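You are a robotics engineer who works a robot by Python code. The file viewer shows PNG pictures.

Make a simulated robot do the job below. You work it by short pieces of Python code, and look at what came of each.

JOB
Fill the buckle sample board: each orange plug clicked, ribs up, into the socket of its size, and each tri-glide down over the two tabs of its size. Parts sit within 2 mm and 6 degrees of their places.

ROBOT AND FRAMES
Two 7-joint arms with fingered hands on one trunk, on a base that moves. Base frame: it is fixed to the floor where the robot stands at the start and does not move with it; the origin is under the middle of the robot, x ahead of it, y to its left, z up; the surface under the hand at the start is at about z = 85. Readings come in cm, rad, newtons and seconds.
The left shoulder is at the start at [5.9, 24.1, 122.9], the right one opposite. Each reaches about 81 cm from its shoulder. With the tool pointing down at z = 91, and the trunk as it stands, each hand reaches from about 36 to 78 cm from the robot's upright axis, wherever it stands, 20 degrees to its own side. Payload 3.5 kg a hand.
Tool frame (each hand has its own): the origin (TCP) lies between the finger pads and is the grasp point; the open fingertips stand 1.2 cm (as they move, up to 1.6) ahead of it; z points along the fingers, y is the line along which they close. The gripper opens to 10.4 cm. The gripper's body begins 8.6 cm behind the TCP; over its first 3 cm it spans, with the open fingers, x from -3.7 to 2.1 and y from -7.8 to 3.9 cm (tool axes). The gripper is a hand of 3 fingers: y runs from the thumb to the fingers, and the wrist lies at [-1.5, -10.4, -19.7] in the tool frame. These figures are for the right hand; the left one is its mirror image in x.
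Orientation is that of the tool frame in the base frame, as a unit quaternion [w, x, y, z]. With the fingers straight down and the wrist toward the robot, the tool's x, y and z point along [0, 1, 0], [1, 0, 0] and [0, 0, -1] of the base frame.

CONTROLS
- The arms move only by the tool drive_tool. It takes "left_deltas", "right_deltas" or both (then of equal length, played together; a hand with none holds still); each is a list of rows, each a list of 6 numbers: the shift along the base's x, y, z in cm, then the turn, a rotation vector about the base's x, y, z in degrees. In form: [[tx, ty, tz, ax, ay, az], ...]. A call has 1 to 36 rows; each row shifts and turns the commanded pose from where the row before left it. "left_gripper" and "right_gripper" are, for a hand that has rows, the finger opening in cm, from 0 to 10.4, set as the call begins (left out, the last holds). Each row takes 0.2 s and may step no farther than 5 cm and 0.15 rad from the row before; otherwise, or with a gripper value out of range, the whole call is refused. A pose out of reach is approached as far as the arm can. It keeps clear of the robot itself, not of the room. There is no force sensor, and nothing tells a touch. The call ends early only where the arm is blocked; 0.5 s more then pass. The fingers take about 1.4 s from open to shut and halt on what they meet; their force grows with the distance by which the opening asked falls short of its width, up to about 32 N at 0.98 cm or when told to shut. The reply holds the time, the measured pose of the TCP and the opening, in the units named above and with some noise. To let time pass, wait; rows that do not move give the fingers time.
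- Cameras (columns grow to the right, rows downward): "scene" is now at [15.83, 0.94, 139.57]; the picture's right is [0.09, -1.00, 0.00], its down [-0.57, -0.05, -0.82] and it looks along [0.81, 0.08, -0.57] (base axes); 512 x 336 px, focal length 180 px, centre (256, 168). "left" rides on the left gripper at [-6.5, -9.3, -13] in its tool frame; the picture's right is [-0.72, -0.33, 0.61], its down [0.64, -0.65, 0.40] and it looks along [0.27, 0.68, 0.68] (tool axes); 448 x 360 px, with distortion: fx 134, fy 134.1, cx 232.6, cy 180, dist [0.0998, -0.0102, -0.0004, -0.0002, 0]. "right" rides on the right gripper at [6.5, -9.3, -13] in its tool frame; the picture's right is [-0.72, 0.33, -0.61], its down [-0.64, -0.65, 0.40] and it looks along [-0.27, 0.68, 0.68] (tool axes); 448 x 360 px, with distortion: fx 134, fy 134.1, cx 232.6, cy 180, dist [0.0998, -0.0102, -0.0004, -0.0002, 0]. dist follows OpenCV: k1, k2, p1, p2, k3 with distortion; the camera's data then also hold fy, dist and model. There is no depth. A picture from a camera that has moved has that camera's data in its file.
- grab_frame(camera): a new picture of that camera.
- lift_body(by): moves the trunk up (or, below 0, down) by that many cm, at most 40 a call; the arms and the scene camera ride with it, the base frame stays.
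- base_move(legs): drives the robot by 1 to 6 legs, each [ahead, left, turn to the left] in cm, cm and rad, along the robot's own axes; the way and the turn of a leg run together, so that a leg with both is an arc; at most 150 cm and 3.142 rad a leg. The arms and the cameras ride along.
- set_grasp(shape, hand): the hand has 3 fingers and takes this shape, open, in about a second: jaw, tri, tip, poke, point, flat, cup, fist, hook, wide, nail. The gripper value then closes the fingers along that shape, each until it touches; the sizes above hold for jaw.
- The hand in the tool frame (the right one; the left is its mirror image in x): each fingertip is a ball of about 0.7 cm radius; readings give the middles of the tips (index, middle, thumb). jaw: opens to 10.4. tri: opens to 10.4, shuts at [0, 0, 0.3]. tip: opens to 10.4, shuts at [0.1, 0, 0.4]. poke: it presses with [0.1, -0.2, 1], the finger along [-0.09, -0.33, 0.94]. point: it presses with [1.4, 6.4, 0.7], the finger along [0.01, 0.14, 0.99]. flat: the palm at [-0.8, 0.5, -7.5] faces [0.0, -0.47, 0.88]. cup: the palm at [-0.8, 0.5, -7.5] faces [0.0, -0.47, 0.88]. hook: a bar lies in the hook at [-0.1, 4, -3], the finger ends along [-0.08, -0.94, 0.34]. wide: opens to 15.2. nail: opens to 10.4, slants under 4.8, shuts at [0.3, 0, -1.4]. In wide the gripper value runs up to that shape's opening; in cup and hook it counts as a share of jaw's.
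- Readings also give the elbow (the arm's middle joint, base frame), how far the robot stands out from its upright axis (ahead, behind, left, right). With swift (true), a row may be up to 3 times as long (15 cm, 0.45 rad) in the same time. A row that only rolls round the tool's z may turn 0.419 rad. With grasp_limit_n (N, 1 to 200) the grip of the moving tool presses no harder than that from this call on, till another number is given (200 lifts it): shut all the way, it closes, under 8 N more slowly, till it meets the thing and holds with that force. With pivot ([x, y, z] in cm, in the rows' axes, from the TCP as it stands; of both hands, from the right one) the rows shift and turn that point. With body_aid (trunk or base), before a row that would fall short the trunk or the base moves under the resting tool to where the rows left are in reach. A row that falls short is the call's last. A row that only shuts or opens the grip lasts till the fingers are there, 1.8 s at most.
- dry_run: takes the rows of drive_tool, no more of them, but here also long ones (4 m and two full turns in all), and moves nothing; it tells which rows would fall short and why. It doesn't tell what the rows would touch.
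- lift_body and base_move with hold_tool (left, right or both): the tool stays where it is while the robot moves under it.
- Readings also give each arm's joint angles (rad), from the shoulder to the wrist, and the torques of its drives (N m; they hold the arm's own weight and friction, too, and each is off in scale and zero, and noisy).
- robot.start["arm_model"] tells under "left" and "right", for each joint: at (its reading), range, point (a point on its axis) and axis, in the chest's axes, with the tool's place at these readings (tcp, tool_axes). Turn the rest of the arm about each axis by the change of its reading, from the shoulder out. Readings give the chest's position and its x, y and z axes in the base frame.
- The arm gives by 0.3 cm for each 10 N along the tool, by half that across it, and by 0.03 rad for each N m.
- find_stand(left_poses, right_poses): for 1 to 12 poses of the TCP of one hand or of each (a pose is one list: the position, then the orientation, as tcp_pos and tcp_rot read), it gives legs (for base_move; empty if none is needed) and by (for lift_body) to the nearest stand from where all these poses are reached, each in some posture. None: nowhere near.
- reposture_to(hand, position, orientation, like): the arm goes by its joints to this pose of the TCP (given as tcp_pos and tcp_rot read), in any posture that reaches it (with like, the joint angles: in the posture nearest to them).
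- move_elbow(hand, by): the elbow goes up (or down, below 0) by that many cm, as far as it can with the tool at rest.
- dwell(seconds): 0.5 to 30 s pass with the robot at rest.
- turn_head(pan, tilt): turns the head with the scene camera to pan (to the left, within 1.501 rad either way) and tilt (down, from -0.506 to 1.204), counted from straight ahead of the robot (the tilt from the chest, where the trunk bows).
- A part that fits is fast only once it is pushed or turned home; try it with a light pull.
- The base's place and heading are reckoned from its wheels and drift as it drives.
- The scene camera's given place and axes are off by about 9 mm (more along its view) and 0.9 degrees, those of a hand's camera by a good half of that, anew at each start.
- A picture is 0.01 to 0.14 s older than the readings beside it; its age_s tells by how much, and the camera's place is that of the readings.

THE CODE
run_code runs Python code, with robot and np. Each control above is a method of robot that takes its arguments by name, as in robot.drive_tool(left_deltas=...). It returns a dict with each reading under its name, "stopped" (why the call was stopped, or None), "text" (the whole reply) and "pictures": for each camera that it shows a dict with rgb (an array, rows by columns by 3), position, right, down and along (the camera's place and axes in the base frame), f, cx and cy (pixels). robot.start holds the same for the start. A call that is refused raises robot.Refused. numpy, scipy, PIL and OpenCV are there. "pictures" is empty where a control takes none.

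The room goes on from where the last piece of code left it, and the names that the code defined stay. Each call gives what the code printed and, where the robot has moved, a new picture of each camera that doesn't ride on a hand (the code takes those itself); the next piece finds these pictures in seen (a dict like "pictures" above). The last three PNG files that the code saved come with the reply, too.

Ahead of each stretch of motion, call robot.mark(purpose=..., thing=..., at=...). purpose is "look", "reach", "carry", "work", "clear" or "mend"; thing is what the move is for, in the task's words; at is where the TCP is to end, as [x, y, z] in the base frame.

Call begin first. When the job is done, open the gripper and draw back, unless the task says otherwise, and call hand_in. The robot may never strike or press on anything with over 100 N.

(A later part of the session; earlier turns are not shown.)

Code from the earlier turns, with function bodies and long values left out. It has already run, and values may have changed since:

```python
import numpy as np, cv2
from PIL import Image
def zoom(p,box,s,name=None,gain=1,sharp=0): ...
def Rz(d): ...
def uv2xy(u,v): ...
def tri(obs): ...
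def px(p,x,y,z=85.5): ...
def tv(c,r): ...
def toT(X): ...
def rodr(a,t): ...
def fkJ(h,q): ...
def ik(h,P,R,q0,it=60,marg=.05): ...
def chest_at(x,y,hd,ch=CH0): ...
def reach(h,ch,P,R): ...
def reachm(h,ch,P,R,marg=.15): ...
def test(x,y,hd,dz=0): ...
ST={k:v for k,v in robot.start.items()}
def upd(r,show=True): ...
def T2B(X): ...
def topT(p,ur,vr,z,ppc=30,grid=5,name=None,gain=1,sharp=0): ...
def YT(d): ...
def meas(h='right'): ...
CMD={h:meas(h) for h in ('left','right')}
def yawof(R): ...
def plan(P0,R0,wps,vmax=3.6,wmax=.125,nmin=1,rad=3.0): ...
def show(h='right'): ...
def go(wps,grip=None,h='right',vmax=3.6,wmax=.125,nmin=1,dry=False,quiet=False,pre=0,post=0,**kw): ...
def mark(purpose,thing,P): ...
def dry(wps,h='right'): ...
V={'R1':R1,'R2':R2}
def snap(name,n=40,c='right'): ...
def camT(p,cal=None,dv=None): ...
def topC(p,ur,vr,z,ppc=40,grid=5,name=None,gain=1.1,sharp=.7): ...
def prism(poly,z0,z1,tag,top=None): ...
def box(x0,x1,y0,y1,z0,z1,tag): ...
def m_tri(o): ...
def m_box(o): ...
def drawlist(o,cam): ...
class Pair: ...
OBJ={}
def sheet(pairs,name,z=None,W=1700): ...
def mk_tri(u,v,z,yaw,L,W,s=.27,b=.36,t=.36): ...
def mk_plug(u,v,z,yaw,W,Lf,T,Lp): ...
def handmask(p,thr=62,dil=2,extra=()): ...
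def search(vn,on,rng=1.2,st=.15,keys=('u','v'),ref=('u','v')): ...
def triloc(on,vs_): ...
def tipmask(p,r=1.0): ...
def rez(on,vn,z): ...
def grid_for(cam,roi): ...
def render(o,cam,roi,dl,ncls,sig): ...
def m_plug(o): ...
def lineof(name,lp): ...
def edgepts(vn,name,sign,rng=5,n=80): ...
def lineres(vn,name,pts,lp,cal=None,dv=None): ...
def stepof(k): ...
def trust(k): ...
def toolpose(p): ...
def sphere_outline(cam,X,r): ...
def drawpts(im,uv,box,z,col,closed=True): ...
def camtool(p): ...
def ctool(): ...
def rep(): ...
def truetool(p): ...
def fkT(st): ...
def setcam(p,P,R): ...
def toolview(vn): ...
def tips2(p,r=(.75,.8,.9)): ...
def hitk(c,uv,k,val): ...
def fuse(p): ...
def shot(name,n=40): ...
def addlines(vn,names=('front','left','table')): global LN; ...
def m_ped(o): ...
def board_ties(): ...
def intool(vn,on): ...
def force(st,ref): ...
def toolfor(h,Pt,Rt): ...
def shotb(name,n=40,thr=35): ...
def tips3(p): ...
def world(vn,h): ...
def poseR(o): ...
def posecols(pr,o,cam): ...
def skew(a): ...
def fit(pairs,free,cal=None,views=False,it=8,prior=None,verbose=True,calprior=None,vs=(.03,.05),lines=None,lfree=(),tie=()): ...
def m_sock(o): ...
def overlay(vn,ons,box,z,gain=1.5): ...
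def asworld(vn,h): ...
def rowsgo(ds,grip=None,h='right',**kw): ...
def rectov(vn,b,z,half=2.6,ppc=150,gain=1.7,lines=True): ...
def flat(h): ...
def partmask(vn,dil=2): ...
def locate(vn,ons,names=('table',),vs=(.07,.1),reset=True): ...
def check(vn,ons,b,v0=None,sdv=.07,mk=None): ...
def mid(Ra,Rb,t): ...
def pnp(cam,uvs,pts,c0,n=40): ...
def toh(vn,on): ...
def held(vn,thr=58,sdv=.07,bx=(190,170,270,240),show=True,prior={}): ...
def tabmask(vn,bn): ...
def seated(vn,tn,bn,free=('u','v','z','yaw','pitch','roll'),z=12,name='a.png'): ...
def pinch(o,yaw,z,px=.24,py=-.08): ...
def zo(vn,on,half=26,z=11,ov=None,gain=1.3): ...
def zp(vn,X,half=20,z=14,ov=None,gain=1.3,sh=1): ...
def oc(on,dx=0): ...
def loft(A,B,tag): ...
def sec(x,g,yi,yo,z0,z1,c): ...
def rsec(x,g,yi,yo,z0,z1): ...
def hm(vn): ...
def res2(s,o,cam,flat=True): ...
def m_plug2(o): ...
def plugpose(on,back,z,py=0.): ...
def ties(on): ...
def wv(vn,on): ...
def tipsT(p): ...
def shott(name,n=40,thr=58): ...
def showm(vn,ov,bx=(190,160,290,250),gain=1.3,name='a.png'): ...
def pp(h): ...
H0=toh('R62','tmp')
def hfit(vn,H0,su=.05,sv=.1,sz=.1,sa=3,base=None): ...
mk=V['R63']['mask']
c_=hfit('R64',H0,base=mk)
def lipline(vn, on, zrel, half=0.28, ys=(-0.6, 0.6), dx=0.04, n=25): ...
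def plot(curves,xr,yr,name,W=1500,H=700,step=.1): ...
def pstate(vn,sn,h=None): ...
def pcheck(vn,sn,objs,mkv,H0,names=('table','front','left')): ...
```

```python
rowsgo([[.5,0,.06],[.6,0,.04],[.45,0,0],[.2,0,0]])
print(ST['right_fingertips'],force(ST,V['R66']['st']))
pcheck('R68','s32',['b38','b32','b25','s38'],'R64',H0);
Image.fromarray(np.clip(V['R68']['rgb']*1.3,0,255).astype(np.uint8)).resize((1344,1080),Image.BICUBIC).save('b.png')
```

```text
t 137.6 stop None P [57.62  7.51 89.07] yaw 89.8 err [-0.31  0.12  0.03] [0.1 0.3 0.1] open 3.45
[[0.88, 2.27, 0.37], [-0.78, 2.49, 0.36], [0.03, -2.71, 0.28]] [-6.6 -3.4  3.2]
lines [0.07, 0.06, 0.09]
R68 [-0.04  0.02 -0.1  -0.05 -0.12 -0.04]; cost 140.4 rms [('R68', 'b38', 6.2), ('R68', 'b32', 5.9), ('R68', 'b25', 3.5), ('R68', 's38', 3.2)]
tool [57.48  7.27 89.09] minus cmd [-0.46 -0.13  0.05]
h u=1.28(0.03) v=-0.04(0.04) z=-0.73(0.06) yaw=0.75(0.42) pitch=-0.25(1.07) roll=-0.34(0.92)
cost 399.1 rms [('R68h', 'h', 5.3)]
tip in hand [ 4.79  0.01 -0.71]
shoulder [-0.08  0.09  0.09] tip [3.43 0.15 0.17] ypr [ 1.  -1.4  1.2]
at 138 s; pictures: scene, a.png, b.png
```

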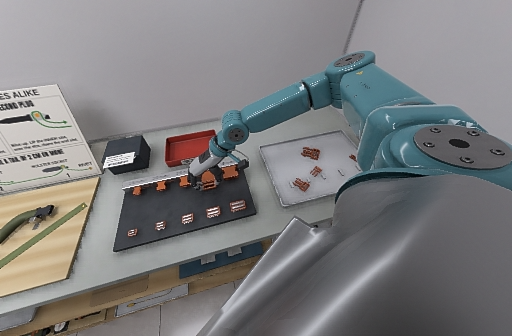

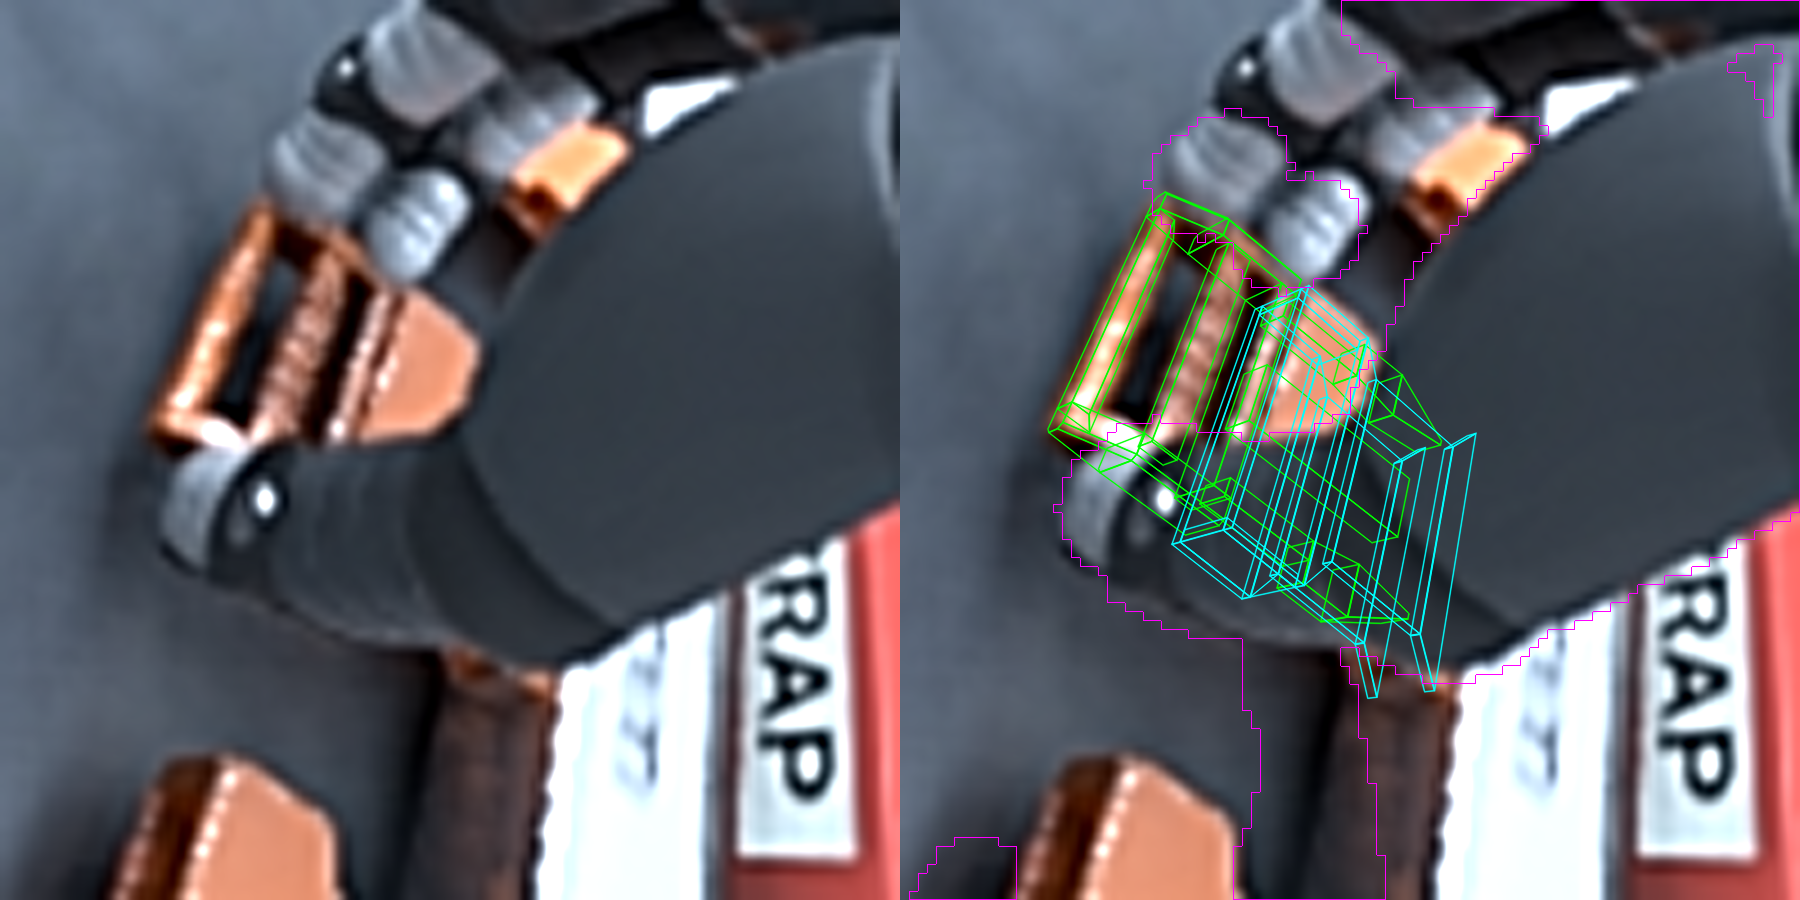

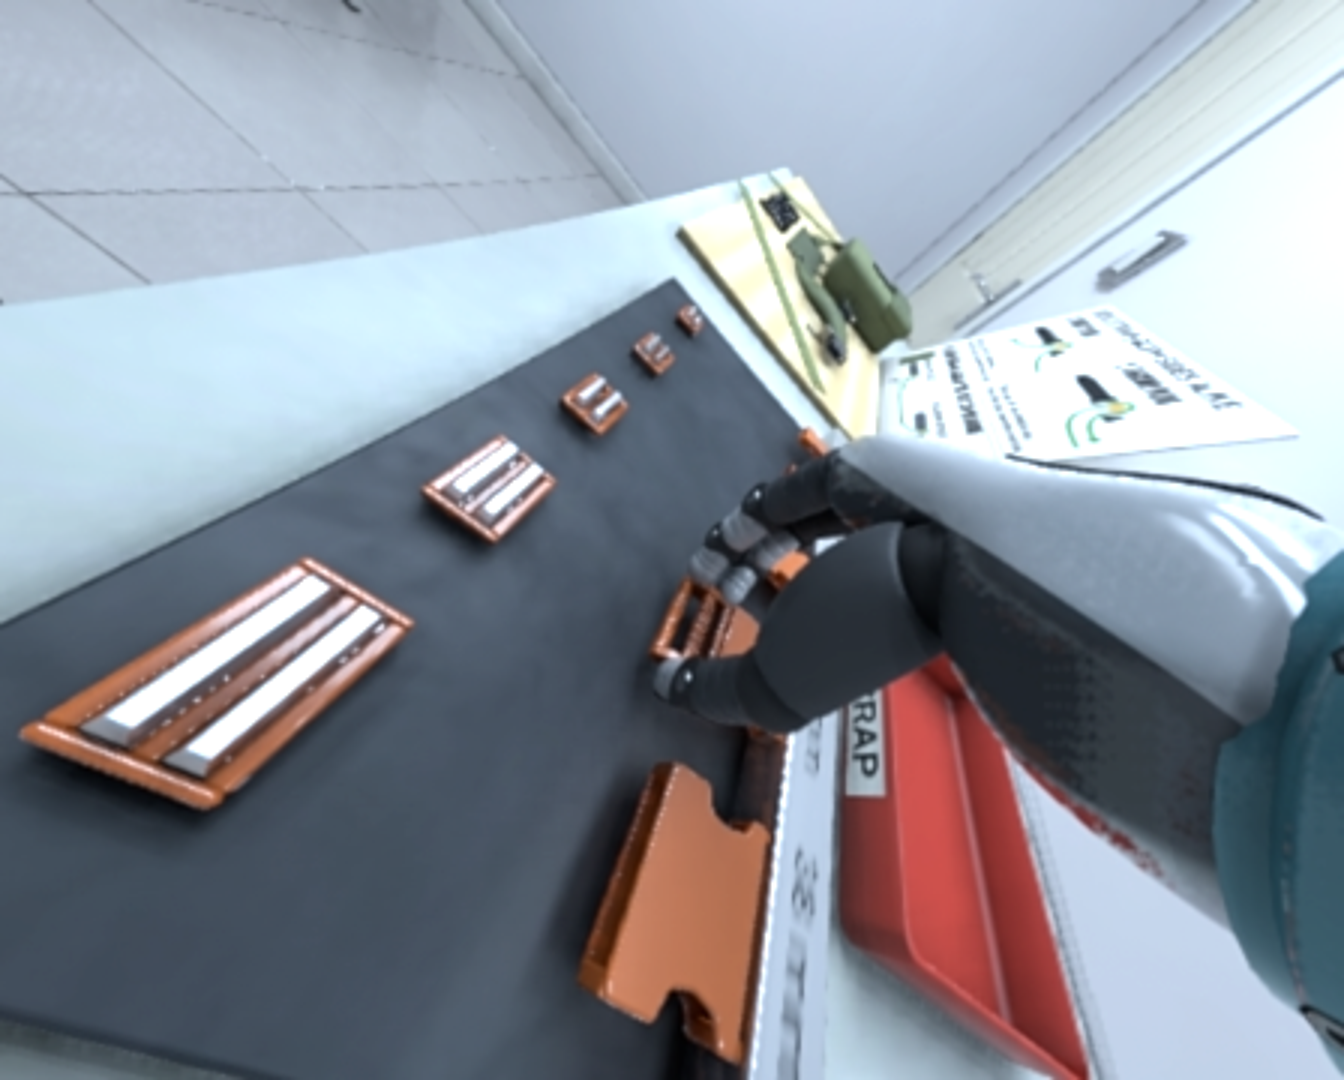

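```python
rowsgo([[.13,0,-.04],[.12,0,-.04]])
print(ST['right_fingertips'],force(ST,V['R66']['st']))
pcheck('R69','s32',['b38','b32','b25','s38'],'R64',H0);
bx=(215,185,275,255)
Image.fromarray(np.hstack([zoom(V[k],bx,14,None,1.7,1) for k in('R68','R69')])).save('a.png')
```

```text
t 138.4 stop None P [57.67  7.54 89.06] yaw 89.9 err [-0.51  0.14  0.1 ] [0.1 0.4 0.2] open 3.39
[[0.88, 2.27, 0.37], [-0.78, 2.49, 0.36], [0.09, -2.73, 0.35]] [-8.9 -4.2  4. ]
lines [0.08, 0.07, 0.07]
R69 [-0.02 -0.01 -0.1  -0.05 -0.15 -0.06]; cost 148.1 rms [('R69', 'b38', 6.2), ('R69', 'b32', 6.0), ('R69', 'b25', 3.4), ('R69', 's38', 3.3)]
tool [57.53  7.28 89.08] minus cmd [-0.66 -0.12  0.11]
h u=1.26(0.03) v=-0.05(0.04) z=-0.75(0.06) yaw=0.28(0.39) pitch=-1.85(1.17) roll=-0.58(0.90)
cost 393.5 rms [('R69h', 'h', 5.2)]
tip in hand [ 4.77 -0.03 -0.63]
shoulder [-0.05  0.09  0.05] tip [3.46 0.12 0.23] ypr [ 0.5 -2.9  1. ]
at 138 s; pictures: scene, a.png
```

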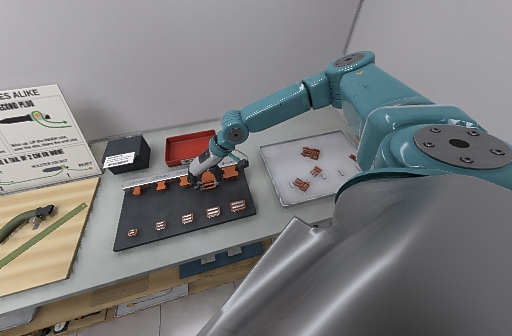

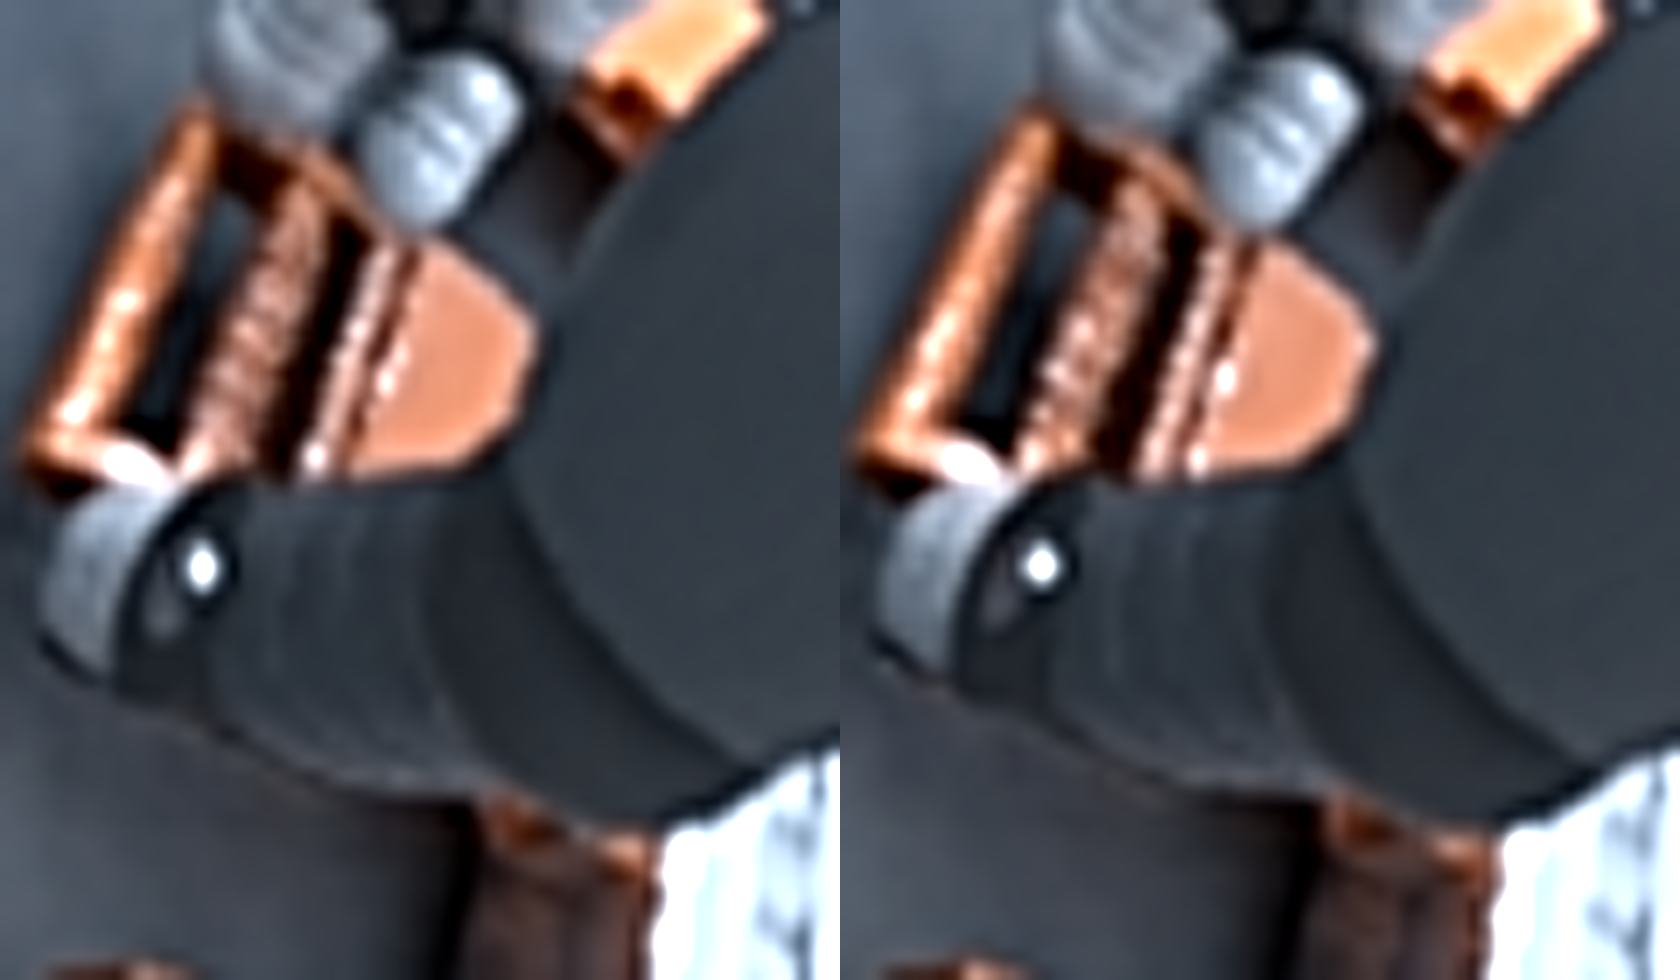

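```python
rowsgo([[-.5,0,.03],[-.5,0,.03],[-.35,0,0]])
print(ST['right_fingertips'],force(ST,V['R66']['st']),force(ST,V['R65']['st']))
pcheck('R70','s32',['b38','b32','b25','s38'],'R64',H0);
Image.fromarray(np.hstack([zoom(V[k],bx,14,None,1.7,1) for k in('R69','R70')])).save('a.png')
```

```text
t 139.5 stop None P [57.13  7.33 89.04] yaw 89.6 err [ 0.29 -0.07  0.02] [ 0.6 -0.2 -0.1] open 3.24
[[0.79, 1.87, 0.26], [-0.85, 2.38, 0.37], [-0.34, -2.77, 0.31]] [ 7.6 -2.7  3.1] [ 4.5 -1.   2. ]
lines [0.08, 0.07, 0.08]
R70 [ 0.07 -0.05 -0.14 -0.12 -0.12 -0.03]; cost 137.1 rms [('R70', 'b38', 5.8), ('R70', 'b32', 6.0), ('R70', 'b25', 3.0), ('R70', 's38', 3.4)]
tool [57.05  7.25 89.24] minus cmd [ 0.22 -0.15  0.22]
h u=1.42(0.03) v=-0.15(0.05) z=-0.58(0.06) yaw=4.17(0.61) pitch=6.49(0.79) roll=4.61(1.00)
cost 341.1 rms [('R70h', 'h', 5.2)]
tip in hand [ 4.9   0.1  -0.98]
shoulder [-0.36 -0.06  0.4 ] tip [3.12 0.19 0.11] ypr [4.1 4.6 6.5]
at 139 s; pictures: scene, a.png
```

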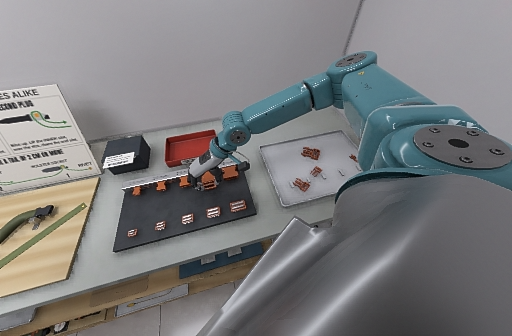

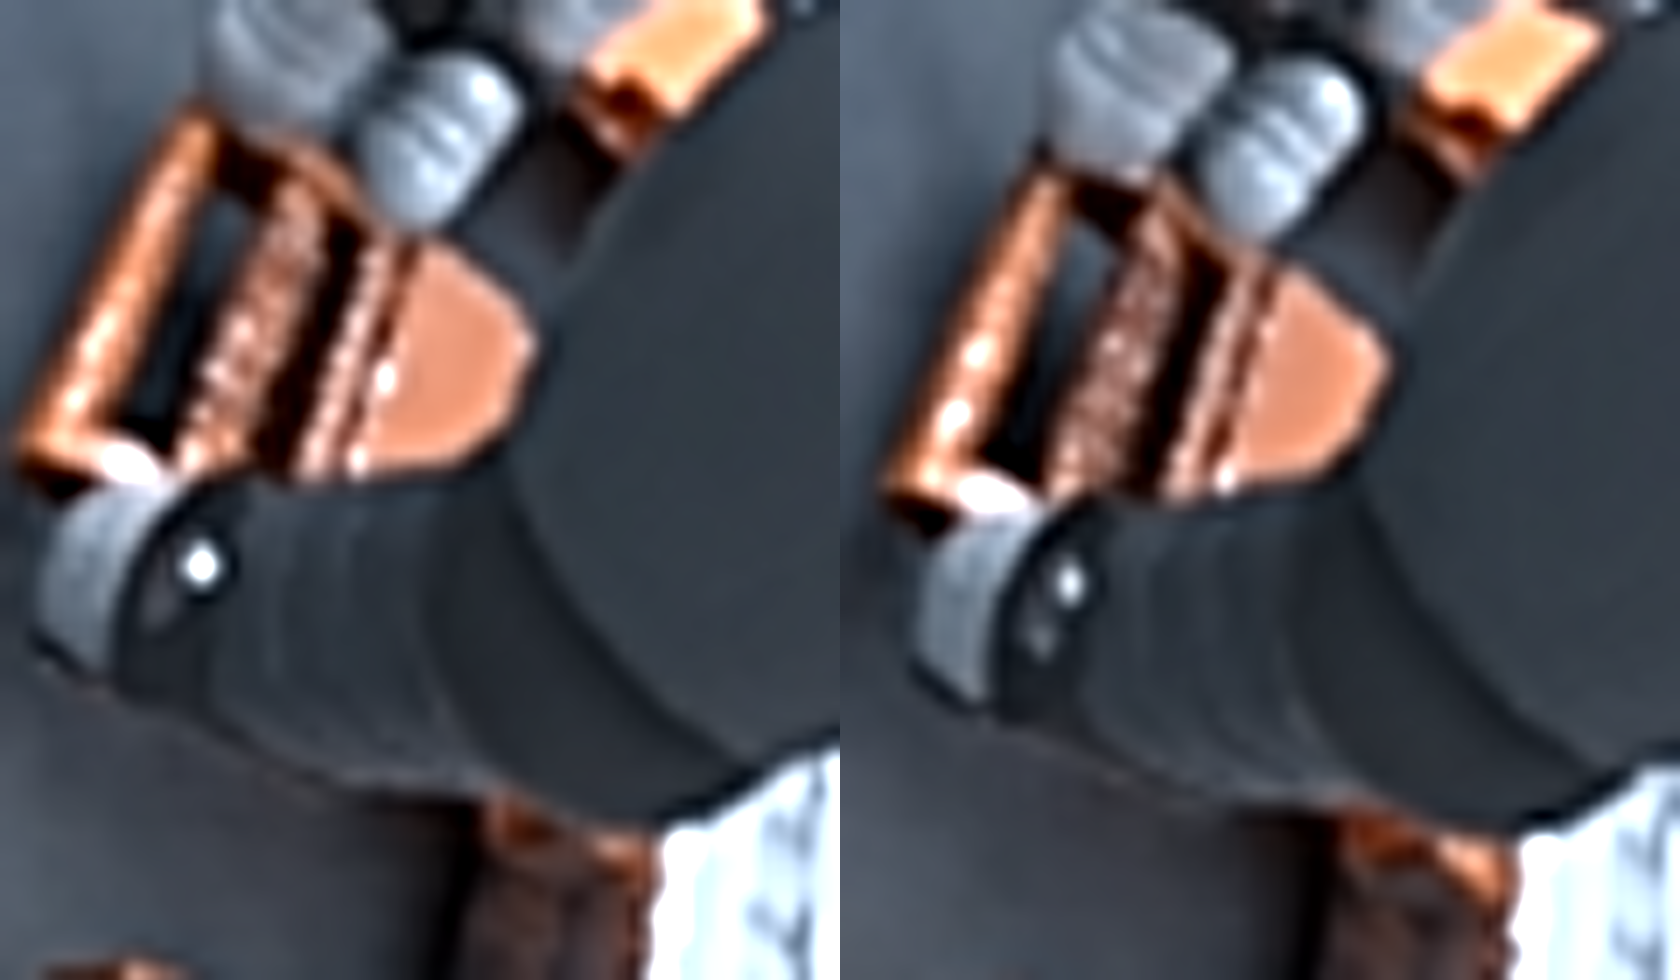

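```python
mark('clear','32 mm plug',(56.0,6,91.6))
rowsgo([[0,0,0]],grip=6.2,grasp_limit_n=200)
P0,R0=CMD['right']
go([(P0+[-.2,0,1.5],R0),(P0+[-1.2,-1.2,2.8],R0)],vmax=1.6)
p=shott('R71',thr=35);p['mask']|=V['R59']['mask'];toolview('R71')
locate('R71',['b38','b32','b25','s38'],names=('table','front','left'),vs=(.1,.1))
s=OBJ['s32'];OBJ['p32s']=dict(OBJ['p32'],u=s['u'],v=s['v'],z=s['z'],yaw=s['yaw'],pitch=0)
showm('R71',[('p32s',(0,255,0)),('s32',(0,255,255))],gain=1.7,bx=(190,165,290,265))
```

```text
t 140.8 stop None P [56.85  7.55 88.92] yaw 89.8 err [ 0.02  0.15 -0.1 ] [0.  0.1 0.1] open 6.2
t 142.1 stop None P [55.57  6.08 91.94] yaw 89.8 err [-0.06 -0.12  0.12] [-0.  -0.1  0.1] open 6.25
lines [0.09, 0.06, 0.06]
R71 [-0.01  0.01 -0.01 -0.06  0.02  0.03]; cost 96.5 rms [('R71', 'b38', 5.1), ('R71', 'b32', 6.1), ('R71', 'b25', 3.3), ('R71', 's38', 3.8)]
tool [55.58  6.08 91.94] minus cmd [-0.06 -0.12  0.12]
at 142 s; pictures: scene, a.png
```

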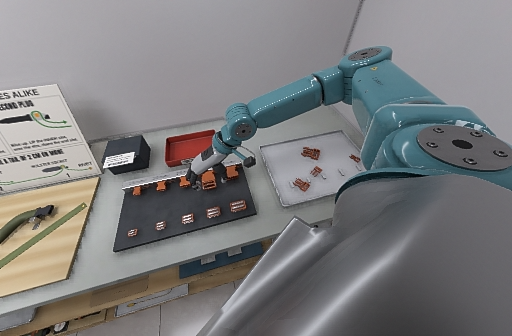

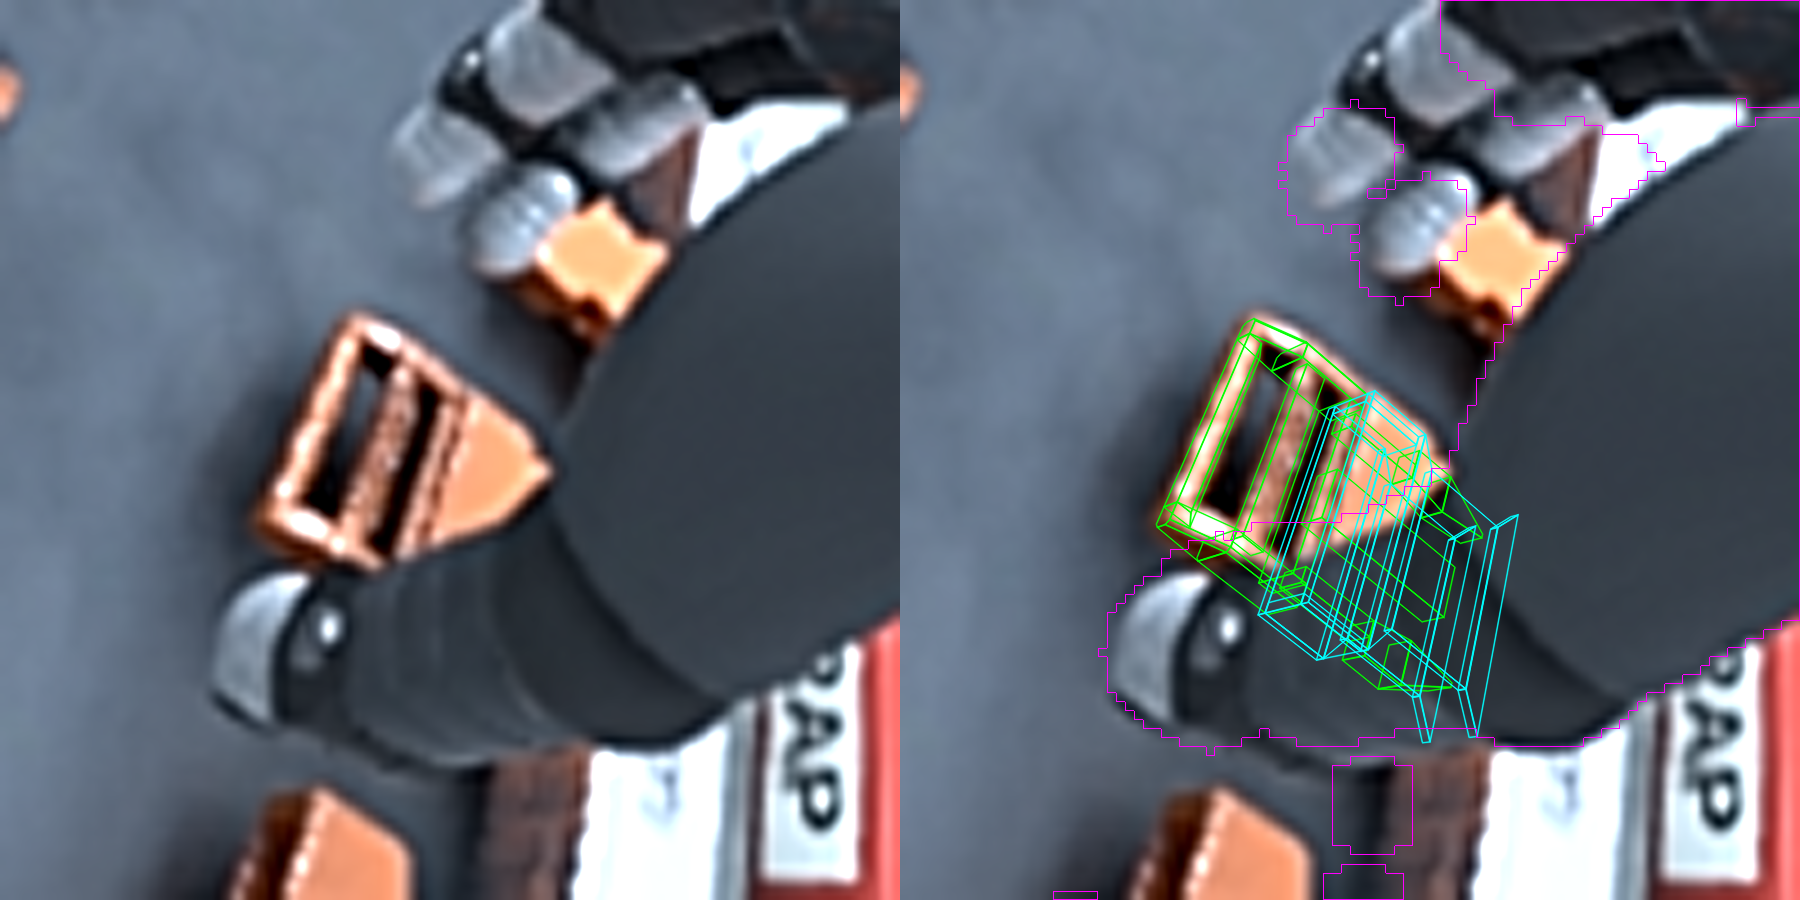

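```python
def plugpose(on,back,z,py=0.,lean=1.3,dyaw=0):
    o=OBJ[on];ax=Rz(o['yaw'])[:,0];R=rodr(ax,np.radians(lean))@YT(o['yaw']+90+dyaw);P=np.array([o['u'],o['v'],0])-back*ax-R@[0,py,0];P[2]=z;return P,R
P,R=plugpose('p38',1.38,86.85,py=-.05);print(P)
mark('reach','38 mm plug',(P[0],P[1],86.5))
wp=[((55.5,-6,92),YT(100)),((60.5,-29,91),YT(136)),(P+[0,0,1.8],R),(P,R)]
go(wp,vmax=3.8,dry=True)
go(wp[:3],vmax=3.8,quiet=True);go(wp[3:],vmax=.8)
print(ST['right_fingertips'])
p=shott('R72');locate('R72',['p38','p25','p20'])
print(pp(toh('R72','p38')))
Image.fromarray(np.clip(V['R72']['rgb']*1.1,0,255).astype(np.uint8)).resize((1344,1080),Image.BICUBIC).save('b.png')
showm('R72',[('p38',(0,255,0))])
```

```text
[ 61.90210961 -34.0728217   86.85      ]
13 every row is in reach
right fingertips at the last pose, as now bent (base frame): [[65.7, -12.2, 86.5], [66.3, -10.6, 86.5], [73.2, -14.1, 86.4]]
t 146.4 stop None P [ 61.94 -34.01  86.74] yaw 141.1 err [ 0.04  0.06 -0.11] [-0.  -0.1  0.1] open 6.25
[[0.75, 3.83, 0.44], [-0.97, 3.78, 0.45], [0.05, -3.96, 0.25]]
lines [0.05]
R72 [ 0.02 -0.03  0.01  0.01  0.03 -0.01]; cost 112.1 rms [('R72', 'p38', 4.2), ('R72', 'p25', 4.5), ('R72', 'p20', 3.9)]
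tool [ 61.84 -34.05  86.75] minus cmd [-0.06  0.02 -0.1 ]
{'u': 1.4, 'v': -0.13, 'z': -0.79, 'yaw': -0.13, 'pitch': 2.97, 'roll': -1.31}
at 146 s; pictures: scene, b.png, a.png
```

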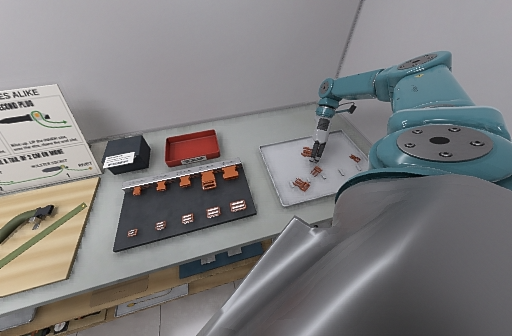

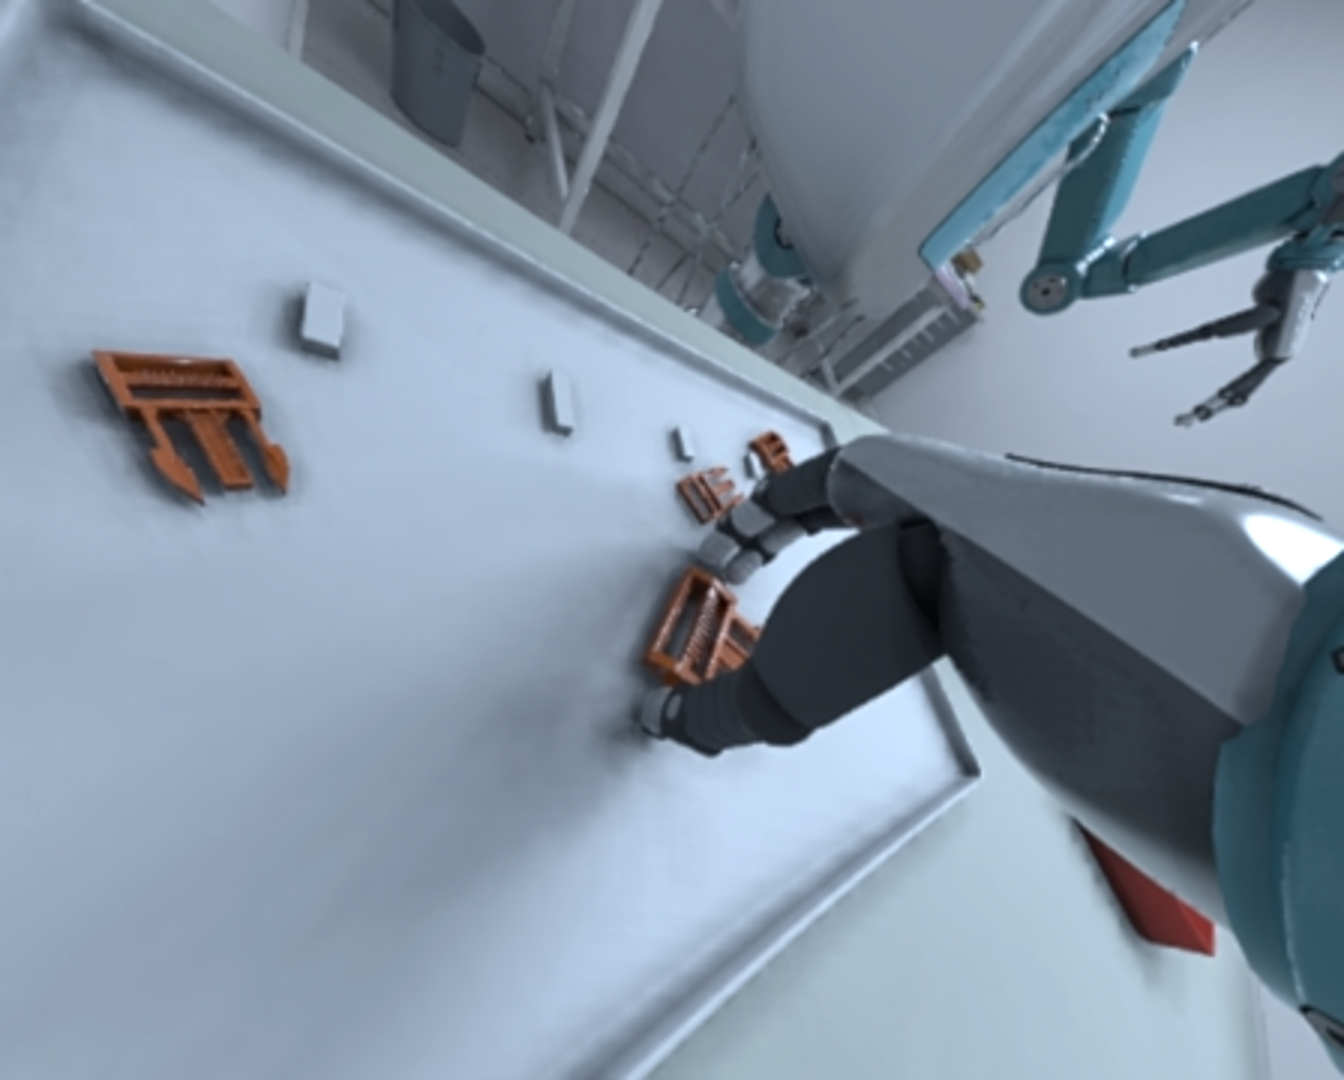

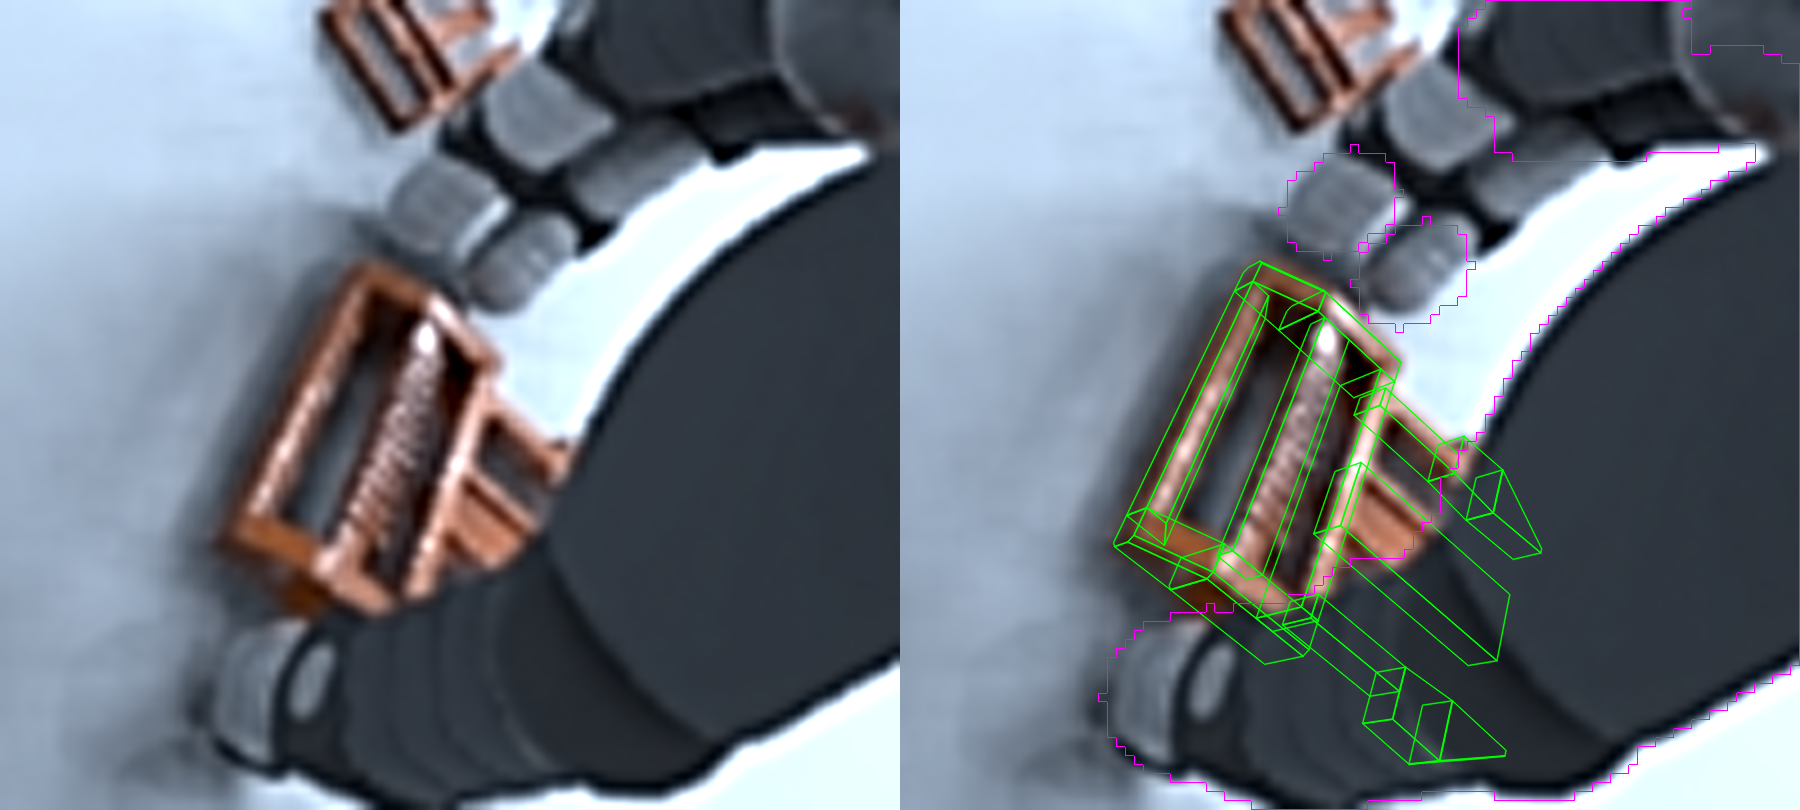

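```python
ax=Rz(OBJ['p38']['yaw'])[:,0]
rowsgo([[*(-.07*ax[:2]),-.22],[0,0,-.22]],grip=5.6)
print(ST['right_fingertips'],force(ST,V['R72']['st']))
p=shott('R73');locate('R73',['p38','p25','p20'])
H0=toh('R73','p38');print(pp(H0))
```

```text
t 147.2 stop None P [ 61.86 -34.11  86.64] yaw 141.0 err [0.   0.02 0.23] [-0.3 -0.5 -0. ] open 5.0
[[0.7, 3.16, 0.38], [-0.86, 3.31, 0.45], [0.03, -3.09, 0.24]] [-0.   0.3  5.5]
lines [0.05]
R73 [ 0.02  0.07 -0.12  0.    0.05  0.05]; cost 114.0 rms [('R73', 'p38', 4.6), ('R73', 'p25', 4.5), ('R73', 'p20', 4.1)]
tool [ 61.87 -34.19  86.67] minus cmd [ 0.01 -0.07  0.26]
{'u': 1.49, 'v': -0.01, 'z': -0.72, 'yaw': -0.08, 'pitch': 3.0, 'roll': -0.93}
at 147 s; pictures: scene
```

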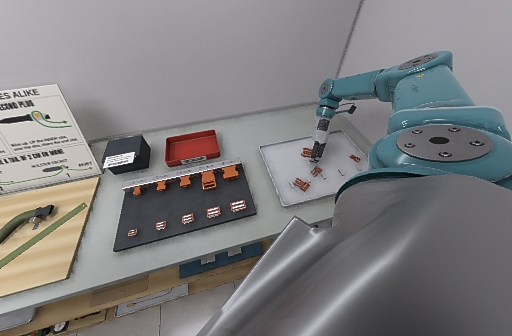

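```python
print(V['R73']['st']['right_fingertips'],{k:v for k,v in V['R73']['st'].items() if 'open' in k or 'grip' in k},force(V['R73']['st'],V['R72']['st']))
bx=(195,165,285,260)
Image.fromarray(np.hstack([zoom(V[k],bx,10,None,1.4,1) for k in('R72','R73')])).save('a.png')
```

```text
[[0.7, 3.16, 0.38], [-0.86, 3.31, 0.45], [0.03, -3.09, 0.24]] {'left_opening': 10.36, 'right_opening': 5.0} [-0.   0.3  5.5]
at 147 s; pictures: a.png
```

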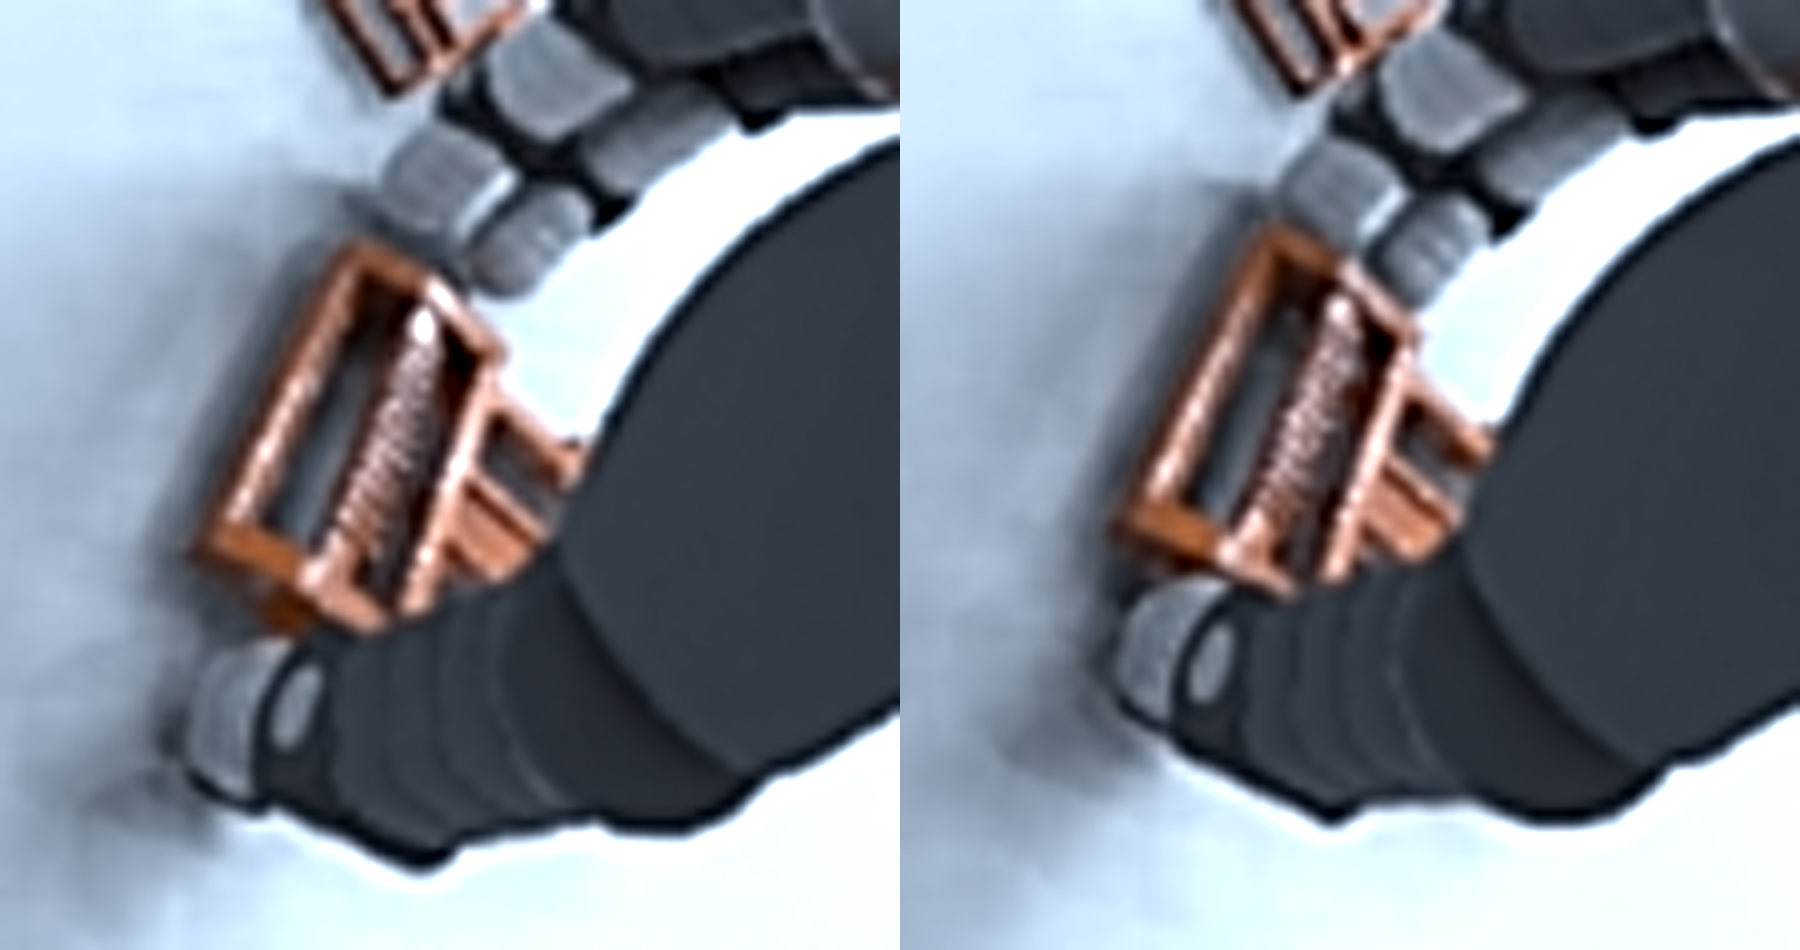

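```python
rowsgo([[0,0,0]],grip=5.9)
print(ST['right_fingertips'],force(ST,V['R72']['st']))
p=shott('R74');locate('R74',['p38','p25','p20'])
H0=toh('R74','p38');print(pp(H0))
```

```text
t 148.0 stop None P [ 61.68 -34.12  86.59] yaw 141.0 err [-0.18  0.    0.18] [-0.3 -0.5 -0. ] open 6.42
[[0.88, 3.61, 0.38], [-0.93, 3.66, 0.43], [0.05, -4.17, 0.3]] [-1.1  1.   5. ]
lines [0.04]
R74 [ 0.    0.11 -0.19  0.02  0.04  0.09]; cost 130.4 rms [('R74', 'p38', 4.7), ('R74', 'p25', 4.5), ('R74', 'p20', 4.2)]
tool [ 61.88 -34.22  86.7 ] minus cmd [ 0.02 -0.1   0.29]
{'u': 1.51, 'v': 0.02, 'z': -0.75, 'yaw': -0.05, 'pitch': 2.97, 'roll': -0.91}
at 148 s; pictures: scene
```

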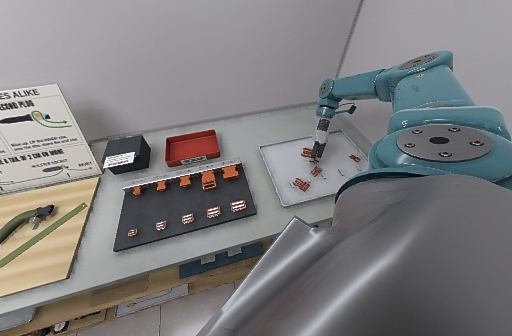

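```python
rowsgo([[0,0,0]],grip=0,grasp_limit_n=10)
print(ST['right_fingertips'],force(ST,V['R72']['st']))
p=shott('R75');mk=p['mask']
H0.update(z=-.65,v=-.05,u=1.47)
a=hfit('R74',H0,base=mk);b_=hfit('R75',H0,base=mk)
s=OBJ['s38'];mark('carry','38 mm plug',(s['u']-1.45,s['v'],88.95))
rowsgo([[0,0,.5],[0,0,.8],[-.2,.3,.7]])
print(ST['right_fingertips'])
p=shott('R76');c_=hfit('R76',H0,base=mk)
showm('R76h',[('h',(0,255,0))])
```

```text
t 148.9 stop None P [ 61.85 -34.22  86.56] yaw 141.0 err [-0.01 -0.1   0.15] [-0.2 -0.6 -0. ] open 4.89
[[0.93, 2.65, 0.37], [-0.94, 2.75, 0.33], [-0.03, -3.88, 0.31]] [ 1.6 -1.4  4.8]
h u=1.42(0.03) v=0.11(0.04) z=-0.60(0.05) yaw=-0.16(0.29) pitch=4.11(0.79) roll=-0.52(0.47)
cost 327.0 rms [('R74h', 'h', 4.0)]
tip in hand [ 5.31  0.1  -0.88]
h u=1.59(0.03) v=-0.41(0.03) z=-0.55(0.05) yaw=4.87(0.31) pitch=5.10(0.69) roll=-0.95(0.49)
cost 357.9 rms [('R75h', 'h', 4.2)]
tip in hand [ 5.46 -0.08 -0.89]
t 150.0 stop None P [ 61.49 -33.93  88.45] yaw 141.0 err [-0.17 -0.1   0.04] [ 0.  -0.2 -0. ] open 4.2
[[0.81, 2.33, 0.46], [-0.8, 2.4, 0.45], [0.0, -3.7, 0.28]]
h u=1.58(0.03) v=-0.54(0.03) z=-0.57(0.05) yaw=3.78(0.27) pitch=4.60(0.58) roll=-0.33(0.48)
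cost 281.6 rms [('R76h', 'h', 3.9)]
tip in hand [ 5.46 -0.29 -0.89]
at 150 s; pictures: scene, a.png
```

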